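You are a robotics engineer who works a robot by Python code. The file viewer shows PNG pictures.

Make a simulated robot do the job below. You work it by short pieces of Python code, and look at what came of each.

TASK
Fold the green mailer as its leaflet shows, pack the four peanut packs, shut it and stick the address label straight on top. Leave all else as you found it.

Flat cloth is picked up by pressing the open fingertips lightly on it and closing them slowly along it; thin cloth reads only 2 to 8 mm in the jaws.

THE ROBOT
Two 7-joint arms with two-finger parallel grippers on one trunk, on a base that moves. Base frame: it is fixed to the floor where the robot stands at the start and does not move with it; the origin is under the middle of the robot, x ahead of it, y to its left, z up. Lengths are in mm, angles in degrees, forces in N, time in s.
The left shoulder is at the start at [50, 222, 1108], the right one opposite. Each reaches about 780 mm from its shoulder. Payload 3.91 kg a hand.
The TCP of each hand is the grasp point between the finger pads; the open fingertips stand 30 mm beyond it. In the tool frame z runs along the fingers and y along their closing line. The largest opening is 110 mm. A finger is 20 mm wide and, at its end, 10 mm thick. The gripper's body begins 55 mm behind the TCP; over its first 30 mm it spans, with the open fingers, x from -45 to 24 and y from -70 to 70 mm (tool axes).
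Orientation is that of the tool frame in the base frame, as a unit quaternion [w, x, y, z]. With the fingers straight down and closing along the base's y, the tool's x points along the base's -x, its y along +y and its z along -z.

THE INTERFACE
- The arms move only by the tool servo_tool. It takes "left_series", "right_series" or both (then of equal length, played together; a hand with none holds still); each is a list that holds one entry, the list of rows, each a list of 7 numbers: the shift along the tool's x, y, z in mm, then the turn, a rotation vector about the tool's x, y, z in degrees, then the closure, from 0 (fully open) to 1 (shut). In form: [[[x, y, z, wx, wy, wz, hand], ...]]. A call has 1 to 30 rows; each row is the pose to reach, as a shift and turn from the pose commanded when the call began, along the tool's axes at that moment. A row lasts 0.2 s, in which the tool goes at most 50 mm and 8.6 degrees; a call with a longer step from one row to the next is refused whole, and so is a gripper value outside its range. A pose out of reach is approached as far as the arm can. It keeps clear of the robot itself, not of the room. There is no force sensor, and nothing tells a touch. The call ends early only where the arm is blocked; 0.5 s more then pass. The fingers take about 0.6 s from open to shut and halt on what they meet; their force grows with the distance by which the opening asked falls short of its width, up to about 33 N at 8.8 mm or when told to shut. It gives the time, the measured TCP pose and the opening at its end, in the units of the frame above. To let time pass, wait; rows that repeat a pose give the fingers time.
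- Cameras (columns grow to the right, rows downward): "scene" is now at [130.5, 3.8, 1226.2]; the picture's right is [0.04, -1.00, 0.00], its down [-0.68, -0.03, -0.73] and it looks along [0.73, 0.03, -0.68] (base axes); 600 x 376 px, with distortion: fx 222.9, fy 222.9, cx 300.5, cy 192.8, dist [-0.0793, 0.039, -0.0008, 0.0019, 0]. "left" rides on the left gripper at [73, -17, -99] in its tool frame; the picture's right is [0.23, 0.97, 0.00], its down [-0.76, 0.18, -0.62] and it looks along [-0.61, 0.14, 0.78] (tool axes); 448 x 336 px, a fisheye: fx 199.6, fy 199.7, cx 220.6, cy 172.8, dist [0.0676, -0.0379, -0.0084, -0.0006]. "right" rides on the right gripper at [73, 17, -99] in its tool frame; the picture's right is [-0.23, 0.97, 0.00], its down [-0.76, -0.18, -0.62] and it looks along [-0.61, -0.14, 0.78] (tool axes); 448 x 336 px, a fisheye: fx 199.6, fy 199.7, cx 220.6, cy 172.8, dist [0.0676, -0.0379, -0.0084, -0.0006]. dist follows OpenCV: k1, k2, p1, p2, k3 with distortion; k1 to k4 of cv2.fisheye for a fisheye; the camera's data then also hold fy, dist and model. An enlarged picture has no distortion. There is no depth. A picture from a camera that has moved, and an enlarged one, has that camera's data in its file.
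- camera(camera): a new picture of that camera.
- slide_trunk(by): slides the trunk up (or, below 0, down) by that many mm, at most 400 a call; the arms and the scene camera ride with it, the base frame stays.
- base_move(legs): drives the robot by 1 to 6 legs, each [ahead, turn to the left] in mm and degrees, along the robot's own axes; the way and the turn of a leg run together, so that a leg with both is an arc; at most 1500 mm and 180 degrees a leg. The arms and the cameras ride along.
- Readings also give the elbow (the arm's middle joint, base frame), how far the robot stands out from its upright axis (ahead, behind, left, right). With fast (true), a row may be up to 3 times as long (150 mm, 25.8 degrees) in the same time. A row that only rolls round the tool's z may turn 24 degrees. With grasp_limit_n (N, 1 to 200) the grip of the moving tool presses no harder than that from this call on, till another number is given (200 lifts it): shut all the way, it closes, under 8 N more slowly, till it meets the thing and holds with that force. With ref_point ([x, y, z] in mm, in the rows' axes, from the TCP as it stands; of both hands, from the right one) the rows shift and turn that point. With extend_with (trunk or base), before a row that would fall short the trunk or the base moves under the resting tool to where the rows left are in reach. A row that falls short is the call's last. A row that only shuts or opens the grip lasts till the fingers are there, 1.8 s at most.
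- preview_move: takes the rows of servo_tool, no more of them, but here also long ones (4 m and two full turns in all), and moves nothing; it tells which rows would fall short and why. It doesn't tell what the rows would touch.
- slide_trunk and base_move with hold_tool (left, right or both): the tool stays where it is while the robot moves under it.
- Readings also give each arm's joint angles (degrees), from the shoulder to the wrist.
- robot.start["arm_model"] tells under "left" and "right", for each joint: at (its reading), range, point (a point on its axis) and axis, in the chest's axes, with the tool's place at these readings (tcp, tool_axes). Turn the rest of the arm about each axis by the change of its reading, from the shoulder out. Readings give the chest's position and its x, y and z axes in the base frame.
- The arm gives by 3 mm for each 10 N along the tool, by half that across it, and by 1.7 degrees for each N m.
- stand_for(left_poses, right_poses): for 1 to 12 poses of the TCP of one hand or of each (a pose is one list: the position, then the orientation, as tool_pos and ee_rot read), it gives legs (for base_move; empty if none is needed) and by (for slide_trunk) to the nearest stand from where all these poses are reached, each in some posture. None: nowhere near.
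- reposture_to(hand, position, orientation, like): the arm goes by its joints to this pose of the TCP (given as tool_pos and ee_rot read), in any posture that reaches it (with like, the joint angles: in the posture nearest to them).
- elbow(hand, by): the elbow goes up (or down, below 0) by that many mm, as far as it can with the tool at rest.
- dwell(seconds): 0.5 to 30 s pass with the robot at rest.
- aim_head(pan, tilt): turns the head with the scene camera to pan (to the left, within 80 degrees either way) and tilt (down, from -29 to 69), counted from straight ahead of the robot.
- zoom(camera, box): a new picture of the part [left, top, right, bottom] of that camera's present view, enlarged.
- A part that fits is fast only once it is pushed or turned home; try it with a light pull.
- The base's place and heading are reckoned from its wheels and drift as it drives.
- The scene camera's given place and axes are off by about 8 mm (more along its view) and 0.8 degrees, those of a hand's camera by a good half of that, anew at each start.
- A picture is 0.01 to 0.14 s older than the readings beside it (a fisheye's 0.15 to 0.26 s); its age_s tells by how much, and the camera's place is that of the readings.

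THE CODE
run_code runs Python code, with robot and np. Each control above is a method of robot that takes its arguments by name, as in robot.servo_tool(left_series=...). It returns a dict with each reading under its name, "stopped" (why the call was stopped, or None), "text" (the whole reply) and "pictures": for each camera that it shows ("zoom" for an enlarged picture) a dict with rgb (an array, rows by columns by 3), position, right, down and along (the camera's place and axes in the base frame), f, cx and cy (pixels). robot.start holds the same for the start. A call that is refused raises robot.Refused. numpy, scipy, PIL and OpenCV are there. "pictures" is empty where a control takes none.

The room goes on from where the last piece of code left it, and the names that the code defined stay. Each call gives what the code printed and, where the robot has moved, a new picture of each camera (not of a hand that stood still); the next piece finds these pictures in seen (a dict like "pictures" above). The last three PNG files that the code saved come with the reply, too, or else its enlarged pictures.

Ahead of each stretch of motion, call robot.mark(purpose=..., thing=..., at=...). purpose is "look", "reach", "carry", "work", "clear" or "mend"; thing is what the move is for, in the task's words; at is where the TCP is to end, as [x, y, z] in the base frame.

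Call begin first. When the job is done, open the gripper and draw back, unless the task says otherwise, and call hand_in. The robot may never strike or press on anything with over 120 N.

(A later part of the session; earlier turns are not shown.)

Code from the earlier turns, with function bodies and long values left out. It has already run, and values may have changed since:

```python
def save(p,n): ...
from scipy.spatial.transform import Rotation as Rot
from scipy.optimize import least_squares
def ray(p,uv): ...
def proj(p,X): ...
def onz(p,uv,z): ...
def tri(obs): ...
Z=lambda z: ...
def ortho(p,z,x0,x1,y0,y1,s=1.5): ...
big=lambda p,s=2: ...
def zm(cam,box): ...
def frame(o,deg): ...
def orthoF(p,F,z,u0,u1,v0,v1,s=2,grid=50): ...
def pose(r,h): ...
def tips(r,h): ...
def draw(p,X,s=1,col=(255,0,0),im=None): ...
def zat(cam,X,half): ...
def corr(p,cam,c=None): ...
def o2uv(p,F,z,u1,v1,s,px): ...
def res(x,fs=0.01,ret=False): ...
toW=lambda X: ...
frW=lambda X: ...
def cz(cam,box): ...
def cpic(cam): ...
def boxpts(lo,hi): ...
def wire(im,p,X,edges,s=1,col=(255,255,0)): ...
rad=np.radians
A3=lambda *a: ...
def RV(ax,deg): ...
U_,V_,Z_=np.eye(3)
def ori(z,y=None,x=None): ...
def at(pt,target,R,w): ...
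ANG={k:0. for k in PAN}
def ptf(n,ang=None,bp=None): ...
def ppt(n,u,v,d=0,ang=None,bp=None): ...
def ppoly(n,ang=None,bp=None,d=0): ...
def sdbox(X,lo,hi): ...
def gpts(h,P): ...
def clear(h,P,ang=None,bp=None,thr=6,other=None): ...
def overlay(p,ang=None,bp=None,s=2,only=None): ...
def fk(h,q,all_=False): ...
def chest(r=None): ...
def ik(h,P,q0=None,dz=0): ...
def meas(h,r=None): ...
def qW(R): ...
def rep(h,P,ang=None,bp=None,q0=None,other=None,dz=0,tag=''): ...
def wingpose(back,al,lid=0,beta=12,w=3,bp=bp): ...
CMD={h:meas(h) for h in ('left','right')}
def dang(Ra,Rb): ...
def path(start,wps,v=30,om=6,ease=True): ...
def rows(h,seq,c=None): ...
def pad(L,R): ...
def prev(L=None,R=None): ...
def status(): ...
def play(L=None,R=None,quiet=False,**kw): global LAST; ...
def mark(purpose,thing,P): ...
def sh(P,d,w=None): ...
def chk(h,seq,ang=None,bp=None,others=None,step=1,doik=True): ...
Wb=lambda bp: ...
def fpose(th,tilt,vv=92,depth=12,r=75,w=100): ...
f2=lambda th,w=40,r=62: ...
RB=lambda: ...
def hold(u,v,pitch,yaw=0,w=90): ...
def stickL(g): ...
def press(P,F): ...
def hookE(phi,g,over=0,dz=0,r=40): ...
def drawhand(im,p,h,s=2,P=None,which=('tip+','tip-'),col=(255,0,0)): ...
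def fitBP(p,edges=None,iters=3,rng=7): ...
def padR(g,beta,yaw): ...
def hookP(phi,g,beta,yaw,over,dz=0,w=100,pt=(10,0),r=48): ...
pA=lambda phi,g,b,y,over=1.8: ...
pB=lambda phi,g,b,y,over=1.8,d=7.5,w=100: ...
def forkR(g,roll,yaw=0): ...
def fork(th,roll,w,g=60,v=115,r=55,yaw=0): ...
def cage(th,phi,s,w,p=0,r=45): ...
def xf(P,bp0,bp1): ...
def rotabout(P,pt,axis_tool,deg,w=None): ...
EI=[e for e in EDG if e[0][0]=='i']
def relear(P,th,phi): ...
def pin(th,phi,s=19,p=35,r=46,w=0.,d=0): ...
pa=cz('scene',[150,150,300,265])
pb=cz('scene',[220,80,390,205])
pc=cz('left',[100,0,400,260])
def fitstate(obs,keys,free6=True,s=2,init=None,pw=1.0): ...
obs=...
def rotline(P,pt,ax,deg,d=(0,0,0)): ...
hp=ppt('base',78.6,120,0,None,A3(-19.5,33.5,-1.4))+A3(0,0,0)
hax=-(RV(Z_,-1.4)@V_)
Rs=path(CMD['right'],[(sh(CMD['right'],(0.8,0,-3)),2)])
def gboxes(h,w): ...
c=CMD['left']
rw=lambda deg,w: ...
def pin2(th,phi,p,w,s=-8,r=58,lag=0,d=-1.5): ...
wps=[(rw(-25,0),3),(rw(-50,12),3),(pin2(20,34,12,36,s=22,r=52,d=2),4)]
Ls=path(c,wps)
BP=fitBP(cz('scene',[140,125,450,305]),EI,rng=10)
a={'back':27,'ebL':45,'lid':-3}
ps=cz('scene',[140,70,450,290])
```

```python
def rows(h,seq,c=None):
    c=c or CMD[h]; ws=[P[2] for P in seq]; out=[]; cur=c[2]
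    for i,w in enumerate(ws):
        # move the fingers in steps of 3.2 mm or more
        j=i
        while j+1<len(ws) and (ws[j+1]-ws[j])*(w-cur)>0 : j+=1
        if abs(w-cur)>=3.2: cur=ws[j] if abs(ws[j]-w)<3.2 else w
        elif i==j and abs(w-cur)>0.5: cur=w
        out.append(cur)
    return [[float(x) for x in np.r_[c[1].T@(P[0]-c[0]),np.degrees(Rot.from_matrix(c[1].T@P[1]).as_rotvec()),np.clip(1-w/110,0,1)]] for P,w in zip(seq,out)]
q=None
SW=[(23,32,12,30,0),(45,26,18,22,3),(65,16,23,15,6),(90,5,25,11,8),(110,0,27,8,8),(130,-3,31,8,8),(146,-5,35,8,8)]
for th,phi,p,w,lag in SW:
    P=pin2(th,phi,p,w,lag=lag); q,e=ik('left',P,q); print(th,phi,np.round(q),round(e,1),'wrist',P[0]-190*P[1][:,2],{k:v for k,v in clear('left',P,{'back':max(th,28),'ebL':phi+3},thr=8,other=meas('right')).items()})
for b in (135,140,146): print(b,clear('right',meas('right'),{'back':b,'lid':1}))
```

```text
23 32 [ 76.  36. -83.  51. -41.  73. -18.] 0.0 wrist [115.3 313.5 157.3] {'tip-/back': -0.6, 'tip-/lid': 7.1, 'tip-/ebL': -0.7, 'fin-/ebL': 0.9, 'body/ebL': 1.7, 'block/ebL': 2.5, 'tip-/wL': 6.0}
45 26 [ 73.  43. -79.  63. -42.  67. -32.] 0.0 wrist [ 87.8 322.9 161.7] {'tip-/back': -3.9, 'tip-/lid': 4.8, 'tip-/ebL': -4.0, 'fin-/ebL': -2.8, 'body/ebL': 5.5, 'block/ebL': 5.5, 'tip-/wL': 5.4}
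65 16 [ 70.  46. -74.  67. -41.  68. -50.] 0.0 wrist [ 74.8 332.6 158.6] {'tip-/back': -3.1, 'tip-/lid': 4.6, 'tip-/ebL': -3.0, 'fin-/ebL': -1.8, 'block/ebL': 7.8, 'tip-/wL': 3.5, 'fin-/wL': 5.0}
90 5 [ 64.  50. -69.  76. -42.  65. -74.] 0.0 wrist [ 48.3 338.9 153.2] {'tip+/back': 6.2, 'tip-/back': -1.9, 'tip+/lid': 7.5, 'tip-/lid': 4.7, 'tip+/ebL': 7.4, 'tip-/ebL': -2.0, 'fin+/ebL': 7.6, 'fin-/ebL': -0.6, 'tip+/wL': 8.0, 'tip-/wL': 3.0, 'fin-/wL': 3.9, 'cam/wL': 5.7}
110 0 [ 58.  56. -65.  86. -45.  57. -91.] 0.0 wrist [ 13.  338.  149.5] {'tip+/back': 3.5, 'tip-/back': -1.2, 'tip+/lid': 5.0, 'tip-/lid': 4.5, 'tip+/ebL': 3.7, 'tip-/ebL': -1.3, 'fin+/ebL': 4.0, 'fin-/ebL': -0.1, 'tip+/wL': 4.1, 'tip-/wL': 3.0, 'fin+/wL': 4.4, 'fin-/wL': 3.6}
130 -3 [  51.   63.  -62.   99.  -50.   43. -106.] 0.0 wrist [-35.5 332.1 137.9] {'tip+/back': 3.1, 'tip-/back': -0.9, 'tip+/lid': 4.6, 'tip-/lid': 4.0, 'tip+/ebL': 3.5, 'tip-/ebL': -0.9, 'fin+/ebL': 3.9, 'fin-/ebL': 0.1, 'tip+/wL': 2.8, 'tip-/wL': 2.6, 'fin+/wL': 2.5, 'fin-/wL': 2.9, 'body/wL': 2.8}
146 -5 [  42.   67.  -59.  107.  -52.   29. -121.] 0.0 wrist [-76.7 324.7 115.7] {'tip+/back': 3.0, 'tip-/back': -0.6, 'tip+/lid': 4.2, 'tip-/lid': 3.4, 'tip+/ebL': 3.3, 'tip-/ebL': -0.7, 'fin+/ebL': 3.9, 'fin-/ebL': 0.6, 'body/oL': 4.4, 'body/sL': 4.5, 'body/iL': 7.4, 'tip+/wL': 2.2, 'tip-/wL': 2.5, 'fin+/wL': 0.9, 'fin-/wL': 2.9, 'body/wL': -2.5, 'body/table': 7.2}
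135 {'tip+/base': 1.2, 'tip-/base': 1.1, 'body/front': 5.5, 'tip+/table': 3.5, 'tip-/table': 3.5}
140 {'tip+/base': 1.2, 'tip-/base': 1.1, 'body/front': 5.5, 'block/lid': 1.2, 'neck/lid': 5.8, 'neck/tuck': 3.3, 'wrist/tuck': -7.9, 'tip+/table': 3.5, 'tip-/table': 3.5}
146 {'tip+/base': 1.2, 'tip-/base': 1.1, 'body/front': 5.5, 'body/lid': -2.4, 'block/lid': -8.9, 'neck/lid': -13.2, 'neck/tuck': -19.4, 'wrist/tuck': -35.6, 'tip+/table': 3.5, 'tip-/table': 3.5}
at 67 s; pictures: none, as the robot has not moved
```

```python
wps=[(pin2(21,32,12,33,s=2,r=56),2.5),(pin2(23,32,12,30,s=-8,r=57),1.5),(pin2(45,26,18,22,lag=3,r=57),3),(pin2(65,16,23,15,lag=6,r=57),2.5),(pin2(90,5,25,11.5,lag=8,r=57),3),(pin2(110,0,27,8,lag=9,r=57,s=-7.5),2.5)]
Ls=path(CMD['left'],wps); prev(Ls)
mark('work','green mailer: back wall',Ls[-1])
play(Ls)
a={'back':107,'ebL':4,'lid':0}
ps=cz('scene',[120,0,470,290]); save(overlay(ps,a,s=2.5),'o2.png')
zl=cz('left',[160,60,290,220]); save(overlay(zl,a,s=1.5),'o1.png')
```

```text
PREVIEW every row is in reach
left tcp [ 40.8 167.9  71.8] err [ 3.5 -0.4  4.3] rot [-0.4 -0.8  0.3] w 9.2/8.0 q [ 59.  56. -65.  86. -44.  56. -90.]
right tcp [-68.4  13.8  32.6] err [-0.8  1.2 11.4] rot [ 0.3 -1.2  0.2] w 90.6/90.0 q [  90.    8. -109.  120. -141.   93.  -63.]
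chest [-462.8   -6.3  257.2] t 71.2
at 71 s; pictures: scene, left, o2.png, o1.png
```

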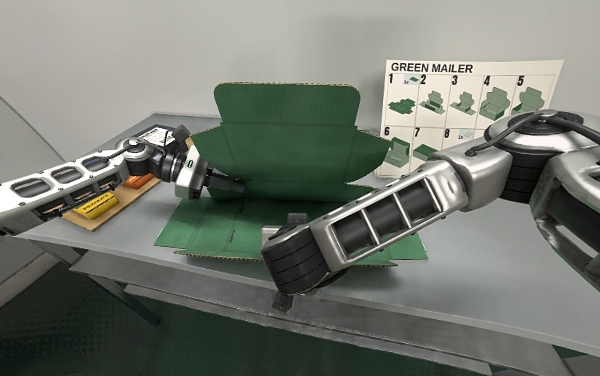

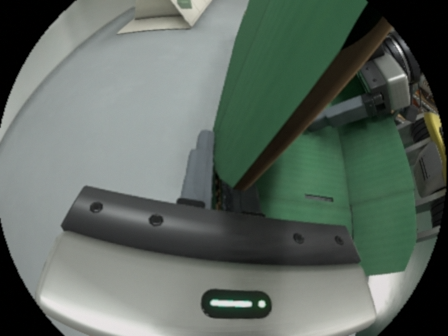

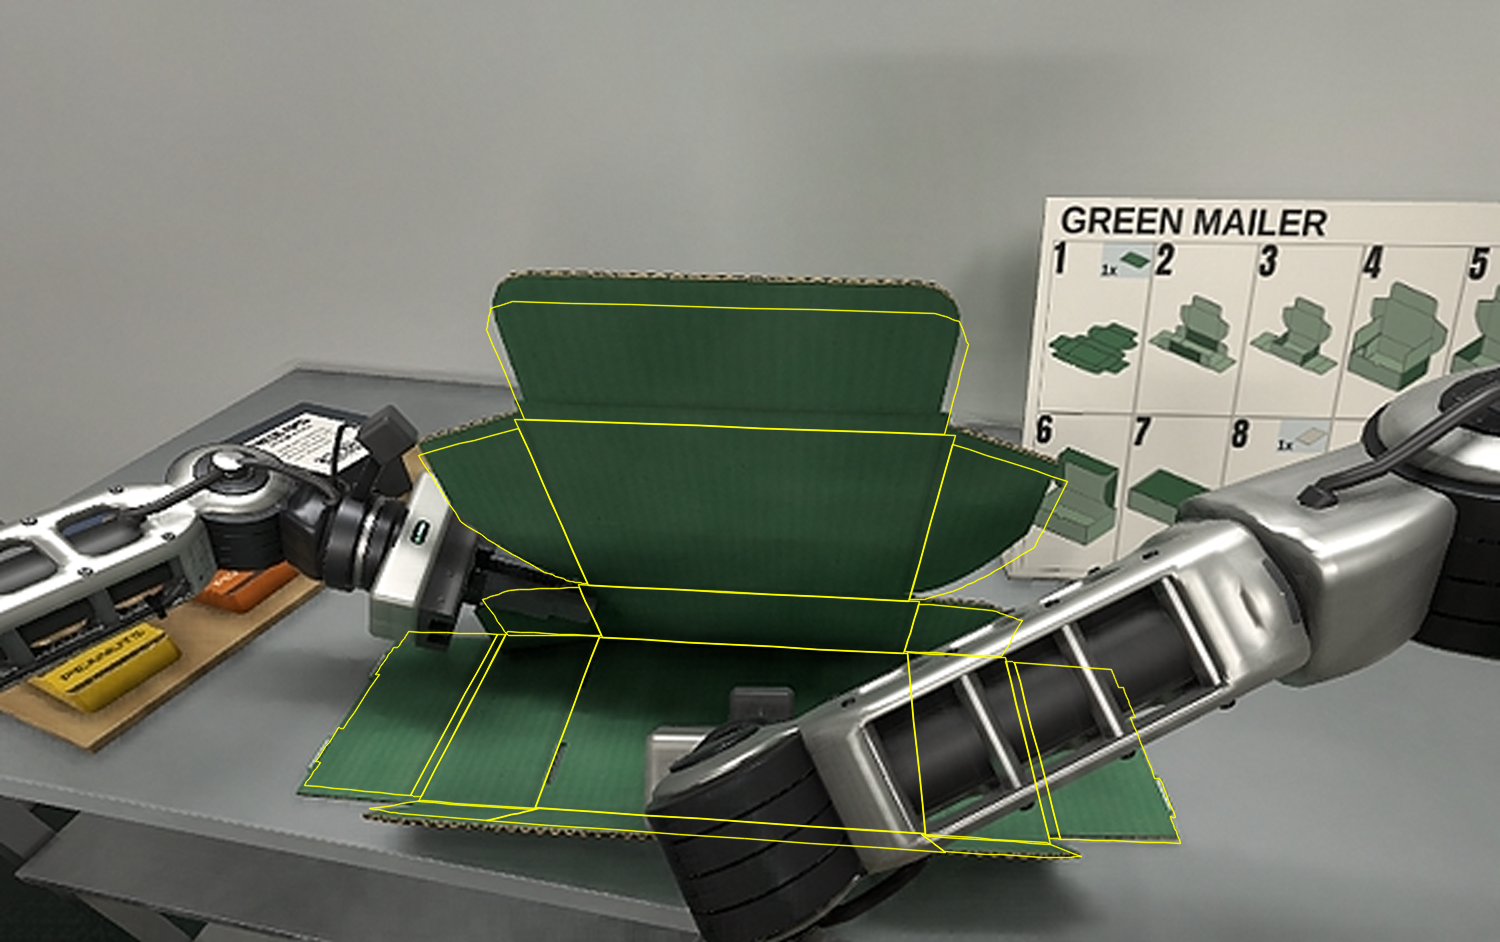

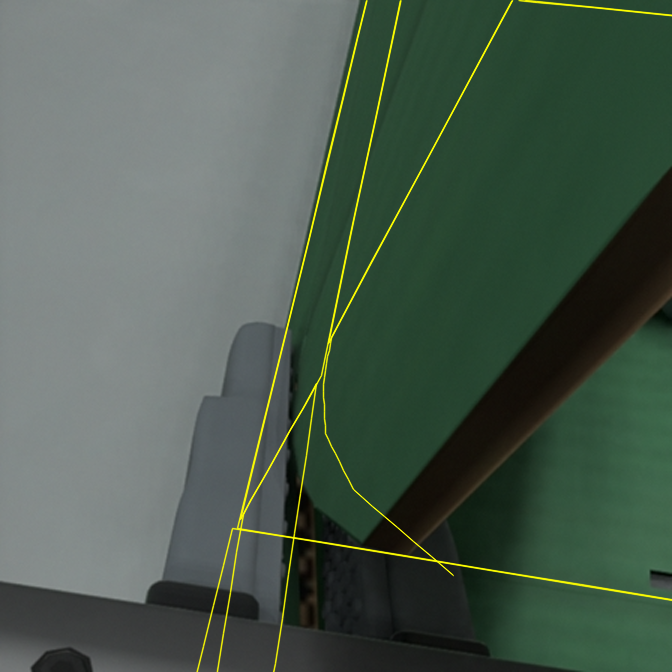

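```python
BP=fitBP(cz('scene',[140,125,450,305]),EI,rng=10)
R_,t_=ptf('back',{'back':103}); m=meas('left'); print('A tip in wall',R_.T@(m[0]+m[1]@A3(0,-m[2]/2,30)-t_)-[78.6,119.5,0])
SW=[(122,-2,29,8,11,121),(137,-5,31,8,14,132),(152,-8,32,11.5,17,146)]
q=None
for th,phi,p,w,lag,thr_ in SW:
    P=pin2(th,phi,p,w,lag=lag,s=-6,r=57); q,e=ik('left',P,q); print(th,phi,np.round(q),round(e,1),'wrist',P[0]-190*P[1][:,2],{k:v for k,v in clear('left',P,{'back':th,'ebL':phi+3},thr=8,other=meas('right')).items()})
```

```text
fit [-21.   33.9  -0.8] n 58 rms 0.17
A tip in wall [ 59.4 -11.3  -3.8]
122 -2 [ 54.  62. -64.  95. -47.  48. -97.] 0.0 wrist [-21.6 339.5 143.1] {'tip+/back': 2.8, 'tip-/back': -1.7, 'tip+/lid': 5.5, 'tip-/lid': 6.2, 'tip+/ebL': 2.8, 'tip-/ebL': -1.4, 'fin+/ebL': 3.7, 'fin-/ebL': -0.2, 'tip+/wL': 3.7, 'tip-/wL': 4.5, 'fin+/wL': 3.9, 'fin-/wL': 5.2, 'body/wL': 7.7}
137 -5 [  48.   66.  -62.  102.  -48.   38. -109.] 0.0 wrist [-53.8 335.6 128.5] {'tip+/back': 2.0, 'tip-/back': -1.7, 'tip+/lid': 4.7, 'tip-/lid': 6.3, 'tip+/ebL': 2.1, 'tip-/ebL': -1.4, 'fin+/ebL': 3.6, 'fin-/ebL': -0.6, 'tip+/wL': 2.1, 'tip-/wL': 4.9, 'fin+/wL': 2.0, 'fin-/wL': 5.5, 'body/wL': 3.8}
152 -8 [  38.   67.  -57.  107.  -46.   29. -126.] 0.0 wrist [-82.5 333.  103. ] {'tip+/base': 5.1, 'tip+/back': 4.3, 'tip-/back': -1.7, 'tip+/lid': 6.1, 'tip-/lid': 6.5, 'tip+/ebL': 4.9, 'tip-/ebL': -1.5, 'fin+/ebL': 6.8, 'fin-/ebL': -0.4, 'tip+/oL': 5.9, 'body/oL': -3.1, 'body/sL': -3.4, 'body/iL': -1.6, 'tip+/wL': 3.0, 'tip-/wL': 5.6, 'fin+/wL': 1.8, 'fin-/wL': 6.3, 'body/wL': 1.2, 'tip+/table': 8.0, 'body/table': -1.9}
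at 71 s; pictures: 166_zoom.png
```

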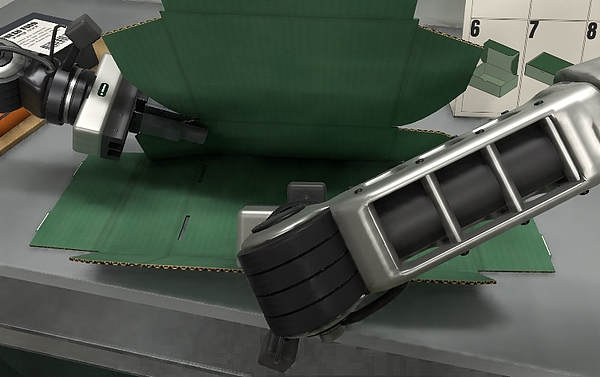

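```python
wps=[(pin2(122,-2,29,8,lag=11,s=-7,r=58),2),(pin2(137,-6,31,8,lag=14,s=-6,r=58),2),(pin2(151,-11,32,11.5,lag=17,s=-6,r=59),3)]
Ls=path(CMD['left'],wps); prev(Ls)
mark('work','green mailer: back wall',Ls[-1])
play(Ls)
a={'back':145,'ebL':-4,'lid':-6}
ps=cz('scene',[100,80,480,330]); save(overlay(ps,a,s=2.5),'o2.png')
zl=cz('left',[120,40,340,240]); save(overlay(zl,a,s=1.5),'o1.png')
```

```text
PREVIEW every row is in reach
left tcp [ -3.5 170.4  47.5] err [ 3.3 -2.   8.3] rot [-0.9 -1.2  0.1] w 13.4/11.5 q [  43.   68.  -60.  107.  -48.   31. -123.]
right tcp [-70.2  14.1  31.6] err [-2.6  1.5 10.4] rot [ 0.1 -0.9  0.3] w 90.3/90.0 q [  90.    8. -109.  119. -141.   93.  -64.]
chest [-463.2   -6.5  257.9] t 73.2
at 73 s; pictures: scene, left, o2.png, o1.png
```

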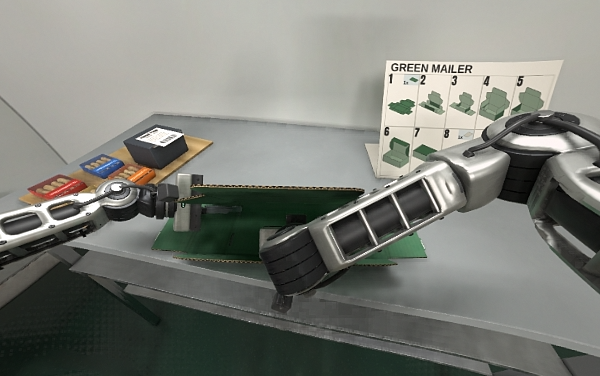

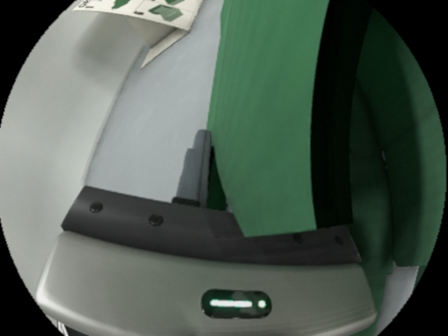

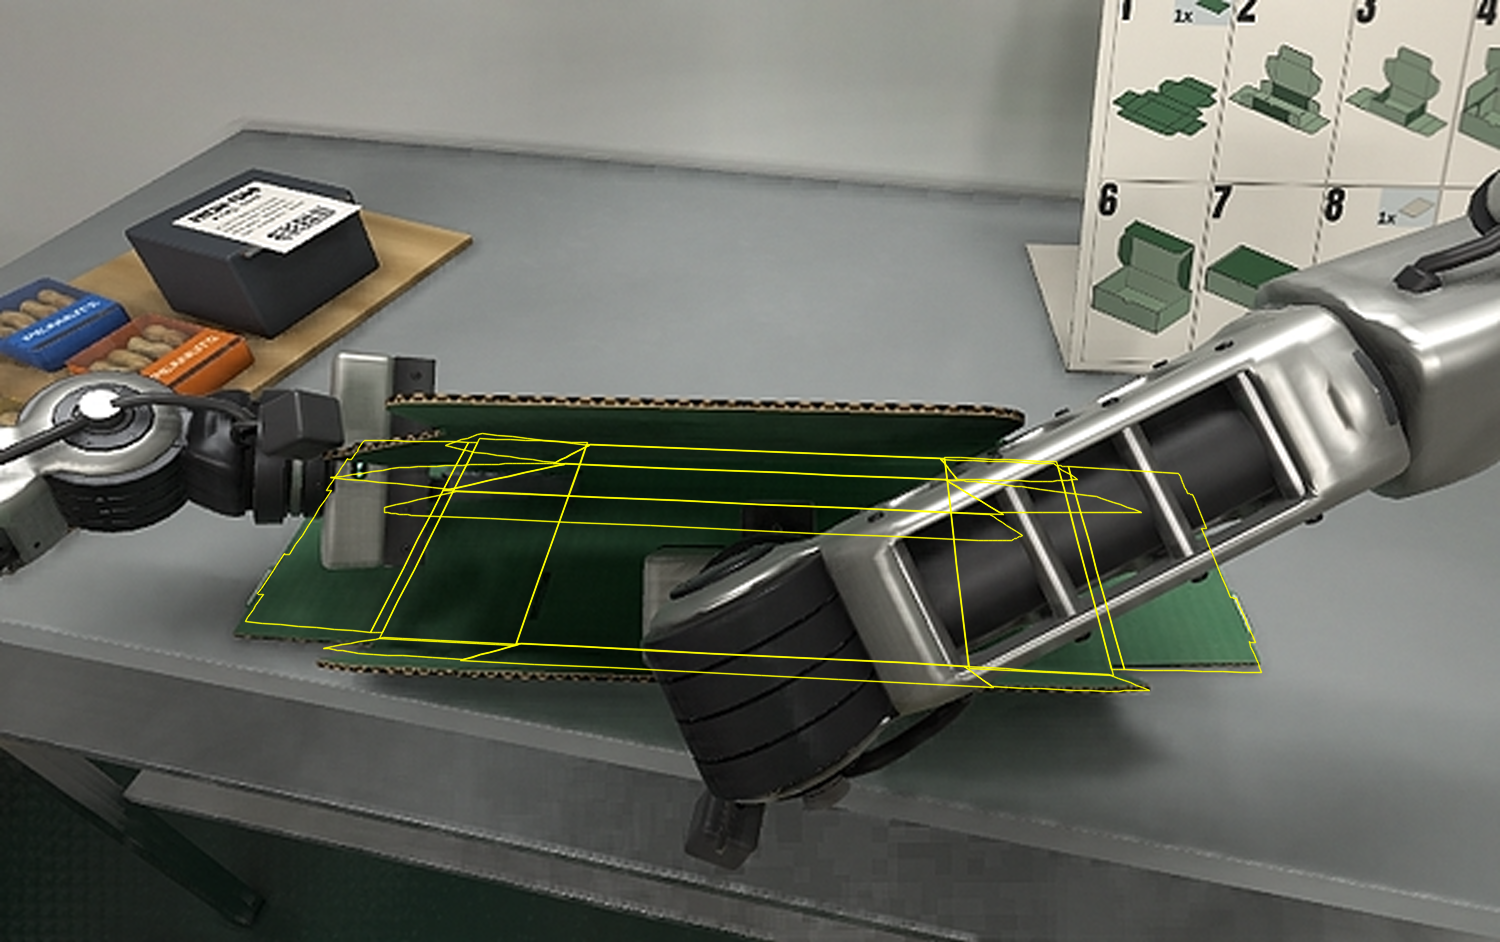

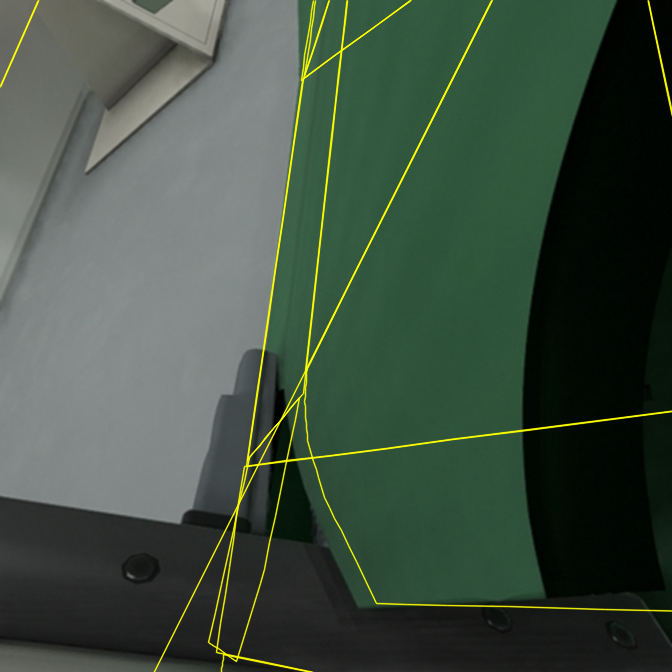

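```python
BP=A3(-22.5,36,0.8); BP=fitBP(cz('scene',[140,125,450,305]),EI,rng=8)
m=meas('left')
for th in (130,134,138):
    R_,t_=ptf('back',{'back':th}); print(th,'A tip in wall',R_.T@(m[0]+m[1]@A3(0,-m[2]/2,30)-t_)-[78.6,119.5,0], clear('right',meas('right'),{'back':th,'lid':1}))
ps=cz('scene',[150,150,300,270]); save(drawhand(overlay(ps,{'back':132,'ebL':-2,'lid':0}),ps,'left',which=('body','tip-')),'o2.png')
c=CMD['left']; Ln=sh(rotabout(c,(0,-5.7,30),(1,0,0),0),(-6,2,-12))
for k in (-4,4): print(k,clear('left',sh(rotabout(Ln,(0,-5.7,30),(1,0,0),k),(3,-2,8)),{'back':146,'ebL':-3}))
```

```text
fit [-23.4  36.7   0.6] n 55 rms 0.38
130 A tip in wall [ 57.1 -11.6   6.4] {'tip+/base': 0.4, 'tip-/base': 0.8, 'tip+/table': 3.4, 'tip-/table': 3.2}
134 A tip in wall [ 57.4 -11.6   2.4] {'tip+/base': 0.4, 'tip-/base': 0.8, 'tip+/table': 3.4, 'tip-/table': 3.2}
138 A tip in wall [ 57.5 -11.6  -1.6] {'tip+/base': 0.4, 'tip-/base': 0.8, 'wrist/tuck': 1.0, 'tip+/table': 3.4, 'tip-/table': 3.2}
-4 {'tip+/base': 3.8, 'tip-/back': -6.5, 'tip-/lid': 5.1, 'tip-/ebL': -6.2, 'fin-/ebL': -3.2, 'tip+/oL': 5.4, 'body/oL': 5.2, 'body/sL': 4.3, 'body/iL': 4.9, 'tip-/wL': 2.2, 'fin-/wL': 2.4, 'body/wL': 2.1}
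4 {'tip+/base': 3.3, 'tip-/back': -6.4, 'tip-/lid': 5.1, 'tip-/ebL': -6.5, 'fin-/ebL': -6.8, 'tip+/oL': 5.0, 'body/oL': -4.2, 'body/sL': -4.5, 'body/iL': -2.7, 'tip-/wL': 2.1, 'fin-/wL': 2.2, 'body/wL': 1.7, 'cam/wL': 3.3, 'tip+/table': 5.6, 'body/table': -5.1}
at 73 s; pictures: o2.png
```

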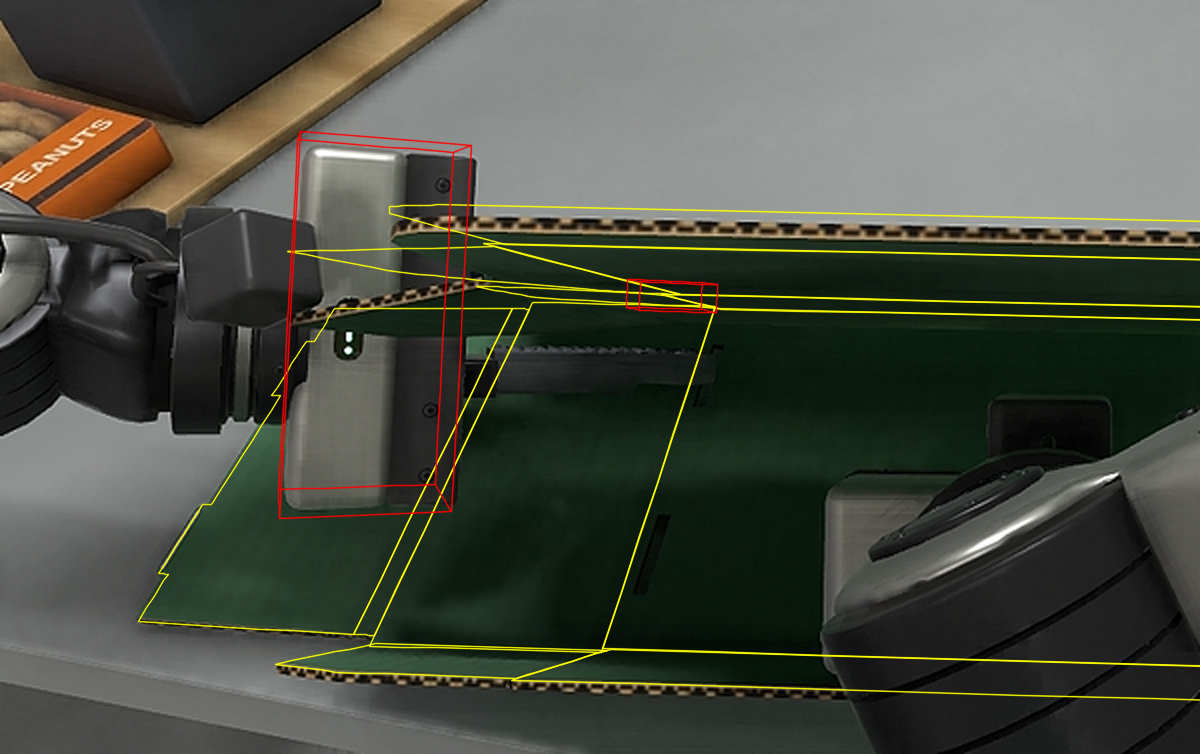

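```python
c=CMD['left']; Ln=sh(rotabout(c,(0,-5.7,30),(1,0,0),-4),(-5,3,-11))
mark('work','green mailer: back wall',Ln)
play(path(c,[(Ln,3)]))
ps=cz('scene',[100,80,480,330]); save(overlay(ps,{'back':143,'ebL':-4,'lid':-4},s=2),'o1.png')
wps=[(pin2(125,-4,29,14,lag=14,s=-4,r=58),3),(pin2(100,2,26,20,lag=12,s=-3,r=57),3),(pin2(68,10,24,34,lag=4,s=0,r=55),4)]
Ls=path(CMD['left'],wps); prev(Ls)
mark('clear','green mailer: back wall',Ls[-1])
play(Ls)
BP=fitBP(cz('scene',[140,125,450,305]),EI,rng=8)
ps=cz('scene',[120,0,470,290]); save(overlay(ps,{'back':82,'ebL':25,'lid':0},s=2.5),'o2.png')
```

```text
left tcp [ -6.1 170.4  44.1] err [ 4.4 -5.2 14.2] rot [-1.2 -2.5  0.1] w 14.9/11.5 q [  45.   68.  -62.  106.  -51.   34. -121.]
right tcp [-70.2  14.1  31.6] err [-2.6  1.5 10.4] rot [ 0.1 -1.   0.4] w 90.3/90.0 q [  90.    7. -109.  119. -141.   93.  -64.]
chest [-461.9   -7.9  258.3] t 74.2
PREVIEW every row is in reach
left tcp [ 61.1 179.6  71.9] err [ 0.2 -1.  -0.4] rot [-0.2 -0.2  0.2] w 34.4/34.0 q [ 67.  50. -73.  71. -39.  69. -58.]
right tcp [-69.9  14.5  31.6] err [-2.3  1.9 10.4] rot [ 0.  -0.9  0.5] w 90.3/90.0 q [  88.    8. -108.  119. -143.   93.  -65.]
chest [-461.3   -5.7  262.1] t 77.1
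fit [-24.   37.4   1.2] n 72 rms 0.25
at 77 s; pictures: scene, left, o1.png, o2.png
```

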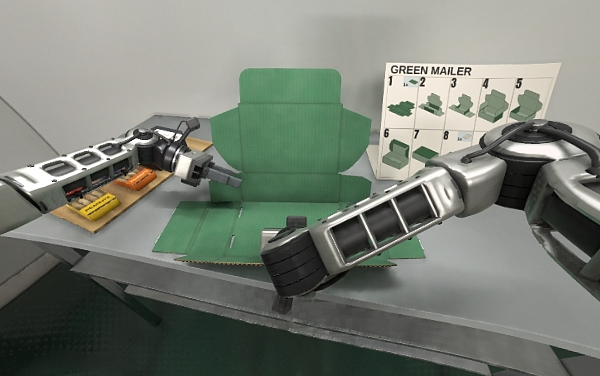

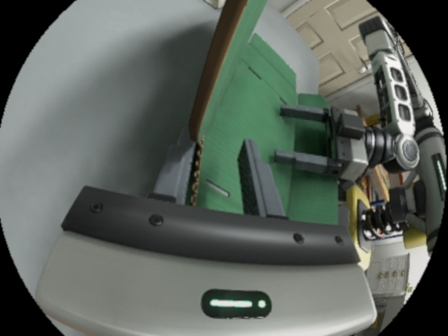

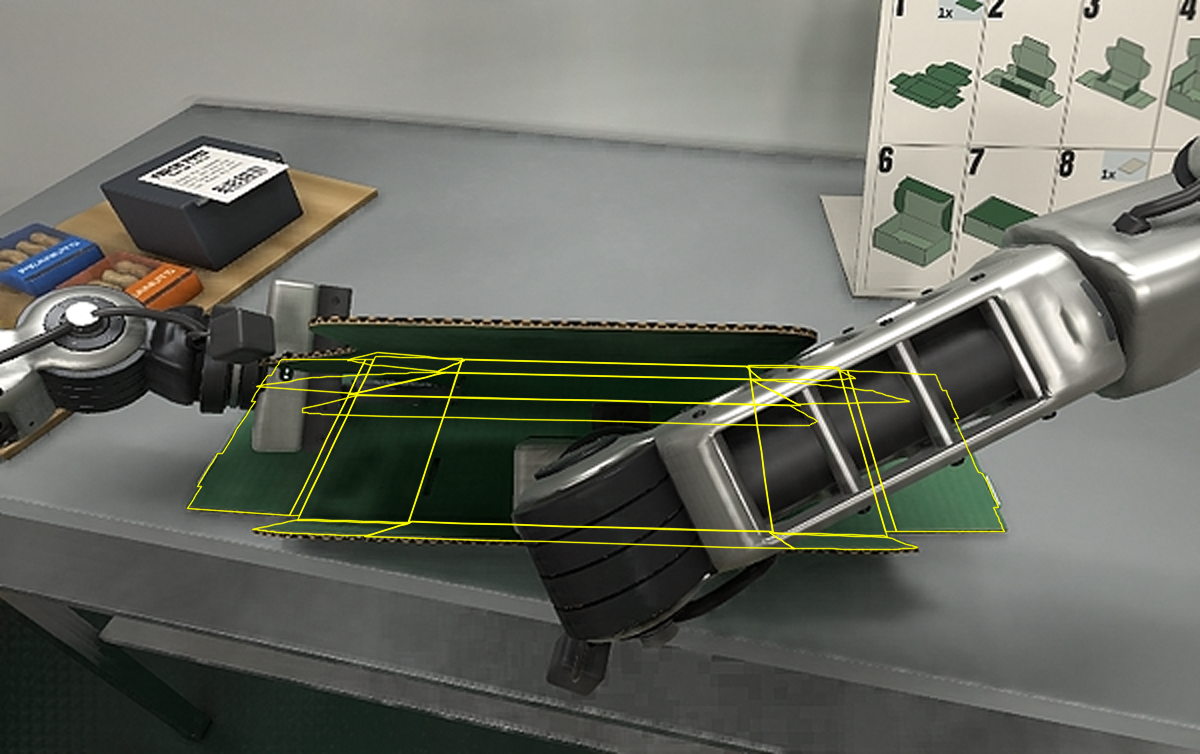

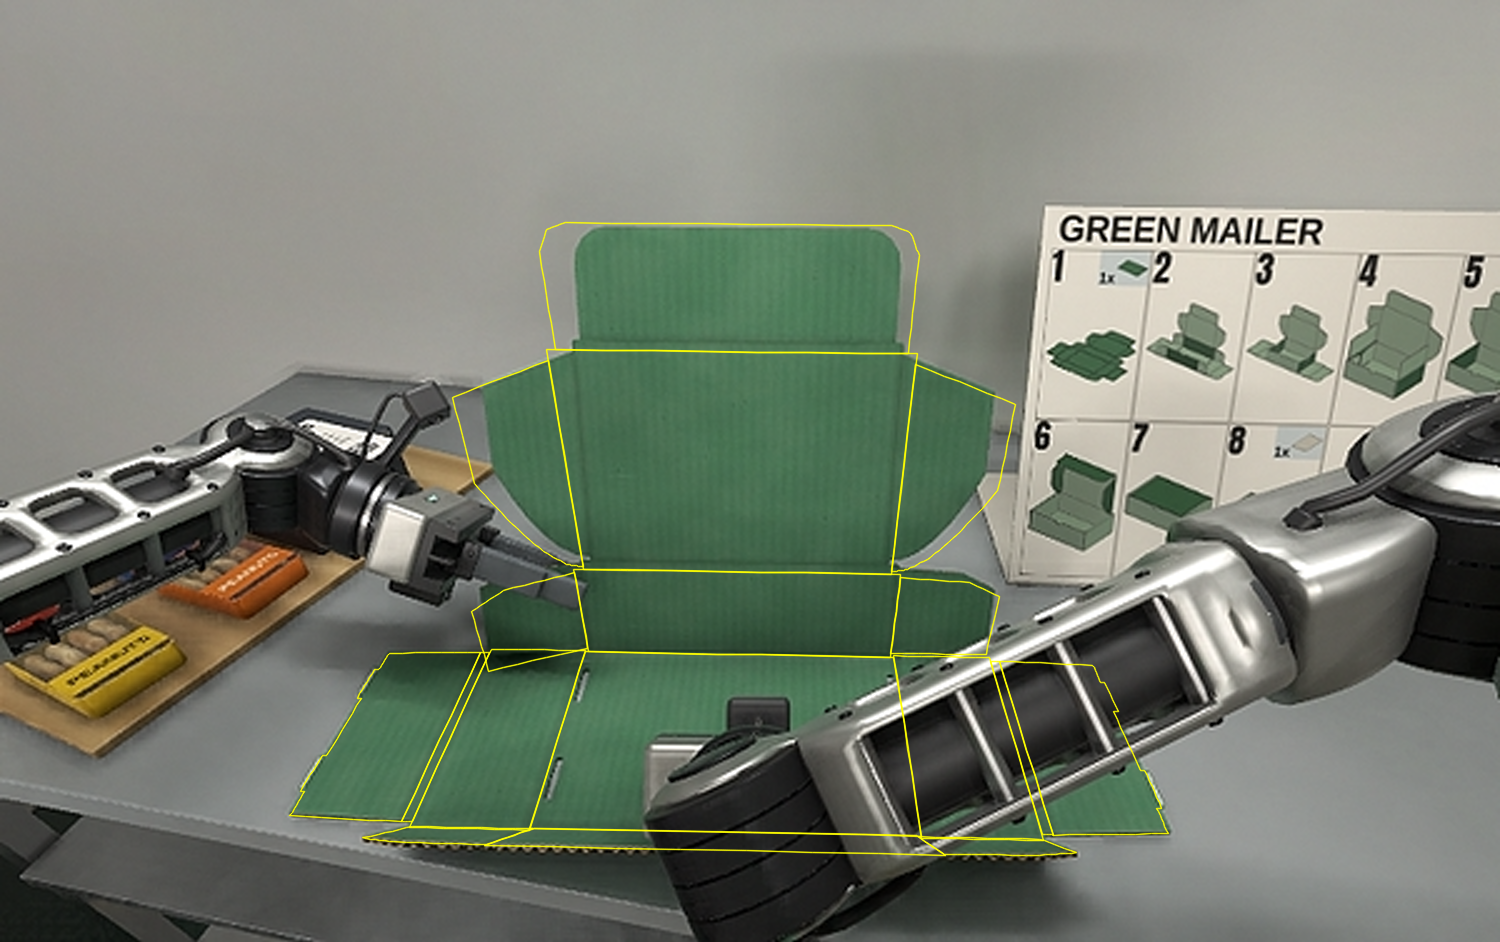

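```python
Ls=path(CMD['left'],[(pin2(50,12,22,70,s=22,r=55,d=-4),4)]); chk('left',Ls,{'back':60,'ebL':15},step=5); prev(Ls)
mark('clear','green mailer: back wall',Ls[-1])
play(Ls)
ps=cz('scene',[120,0,470,290]); save(overlay(ps,{'back':62,'ebL':15,'lid':0},s=2.5),'o2.png')
pl=cpic('left'); save(overlay(pl,{'back':62,'ebL':15,'lid':0}),'o1.png')
```

```text
0 tcp [ 61.9 184.7  72.9] q [ 68.  49. -73.  69. -38.  72. -56.] err 0.0 {'tip-/back': -1.7, 'tip-/ebL': -1.7, 'fin-/ebL': -0.4}
3 tcp [ 66.3 200.7  75.4] q [ 70.  47. -75.  60. -36.  80. -49.] err 0.0 {}
PREVIEW every row is in reach
left tcp [ 66.4 200.2  75. ] err [ 0.  -0.5 -0.4] rot [-0.1 -0.1 -0.2] w 70.5/70.0 q [ 69.  46. -74.  60. -36.  80. -50.]
right tcp [-69.9  14.5  31.6] err [-2.3  1.9 10.4] rot [ 0.1 -0.9  0.4] w 90.3/90.0 q [  88.    8. -108.  119. -143.   93.  -65.]
chest [-461.3   -5.7  262. ] t 78.4
at 78 s; pictures: scene, left, o2.png, o1.png
```

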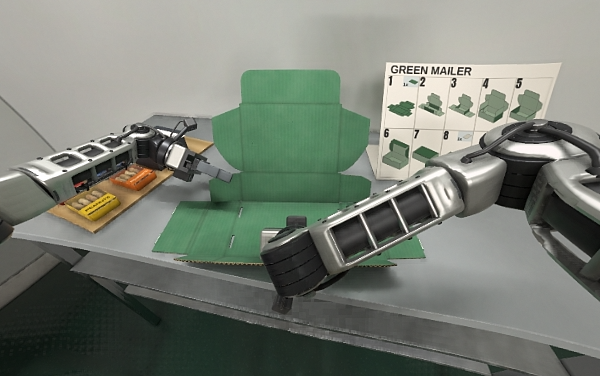

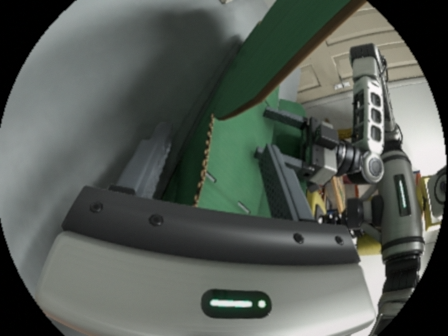

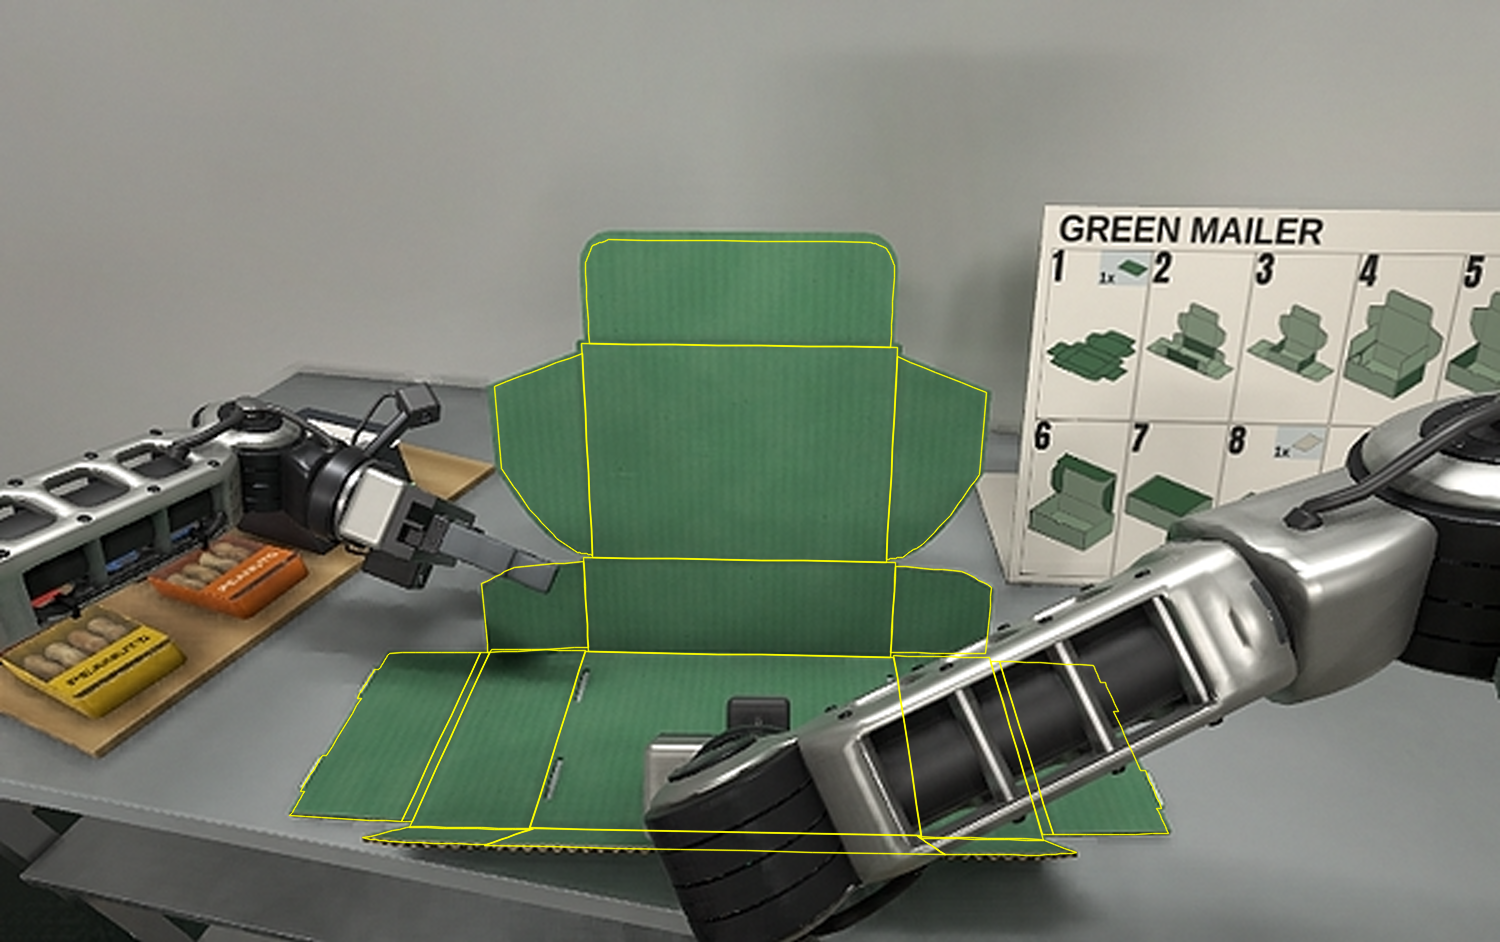

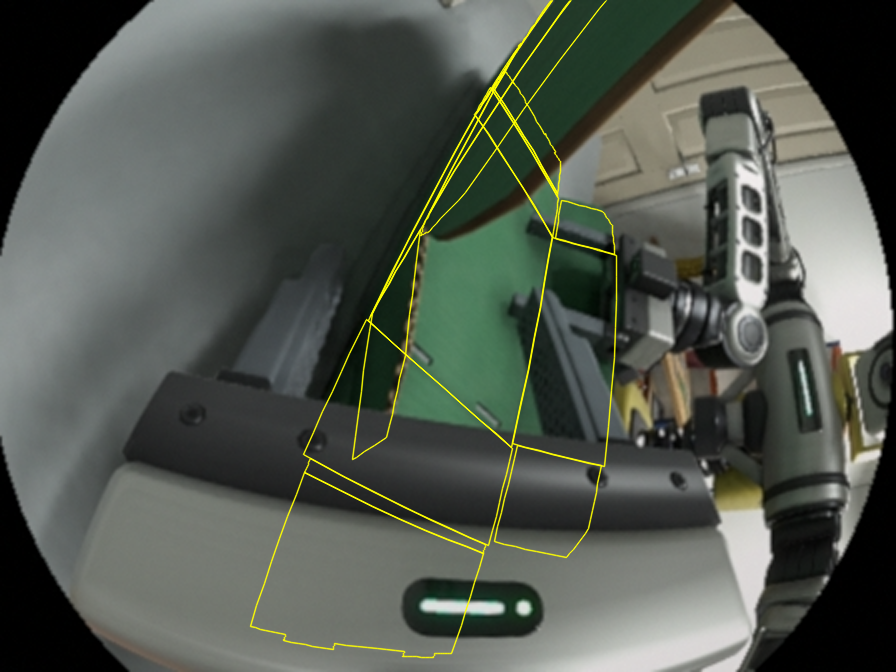

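```python
ANG.update(back=65,ebL=15,wL=3,front=51)
def push(n,ang,u,v,R,w,fs=-1,gap=0,thick=9):
    Rp,t=ptf(n,ang); nn=Rp[:,2]; hh=10*abs(nn@R[:,0])+(thick if w==0 and fs==0 else thick/2)*abs(nn@R[:,1])
    c=Rp@A3(u,v,-1.5-hh-gap)+t
    return at((0,fs*(w/2+thick/2),30),c,R,w)
def earL(phi,th,R,w=70,s=54,r=33,gap=0): return push('ebL',{'back':th,'ebL':phi},78.6+r,119.5+s,R,w,-1,gap)
EB=[(15,66,forkR(60,65),2),(45,72,forkR(58,70),0),(75,69,forkR(55,75),0),(105,63,forkR(52,80),0),(135,58,forkR(50,85),0)]
q=None
for phi,th,R,g in EB:
    q=rep('left',earL(phi,th,R,gap=g),{'back':th,'ebL':phi},None,q,meas('right'),tag=str(phi))
```

```text
15 tcp [ 23.1 229.9  63.4] q [ 65.  60. -73.  79. -41.  70. -61.] err 0.0 {'tip-/ebL': 2.2, 'fin-/ebL': 2.8}
45 tcp [ -6.8 219.5  70.3] q [ 64.  66. -73.  90. -43.  65. -62.] err 0.0 {'tip-/ebL': 1.2}
75 tcp [-21.5 198.1  75.8] q [ 65.  67. -73.  97. -48.  62. -60.] err 0.0 {'tip-/ebL': 1.4}
105 tcp [-20.2 169.6  79.3] q [ 68.  63. -74. 100. -54.  60. -57.] err 0.0 {'tip-/ebL': 1.2}
135 tcp [ -5.6 144.3  74. ] q [ 69.  58. -75.  98. -58.  59. -57.] err 0.0 {'tip-/ebL': 0.5}
at 78 s; pictures: none, as the robot has not moved
```

```python
wps=[(earL(phi,th,R,gap=g),n) for (phi,th,R,g),n in zip(EB,(3,2,2,2,2.5))]
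Ls=path(CMD['left'],wps); prev(Ls)
mark('work','green mailer: left back ear',Ls[-1])
play(Ls)
ps=cz('scene',[170,130,300,250]); save(overlay(ps,{'back':58,'ebL':130}),'o1.png')
c=CMD['left']
Ls=path(c,[(sh(c,(-22,45,8)),3),(sh(c,(-35,85,25)),3)]); chk('left',Ls,{'ebL':66},step=2,doik=False)
mark('clear','green mailer: left back ear',Ls[-1])
play(Ls)
ps=cz('scene',[170,130,300,250]); save(overlay(ps,{'back':65,'ebL':66}),'o2.png')
```

```text
PREVIEW every row is in reach
left tcp [ -5.4 145.1  74.4] err [0.1 0.8 0.4] rot [-0.   0.2  0. ] w 70.5/70.0 q [ 69.  58. -75.  98. -58.  59. -57.]
right tcp [-69.8  14.5  31.6] err [-2.2  1.9 10.4] rot [ 0.1 -0.9  0.4] w 90.3/90.0 q [  88.    8. -109.  119. -143.   93.  -64.]
chest [-462.    -5.3  264.7] t 81.2
0 [-11.6 155.7  75.5] {'fin-/ebL': -5.1}
2 [-27.6 189.3  82. ] {'tip-/ebL': -6.3, 'fin-/ebL': -3.0}
4 [-38.1 221.   94.8] {}
5 [-40.6 229.3  99. ] {}
left tcp [-40.7 230.5  99.6] err [-0.2  1.1  0.6] rot [-0.  -0.2  0.2] w 70.5/70.0 q [ 67.  72. -70. 101. -51.  67. -66.]
right tcp [-69.8  14.5  31.6] err [-2.2  1.9 10.4] rot [ 0.1 -0.9  0.4] w 90.3/90.0 q [  88.    8. -109.  119. -143.   93.  -64.]
chest [-462.    -5.3  264.7] t 82.7
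at 83 s; pictures: scene, left, o1.png, o2.png
```

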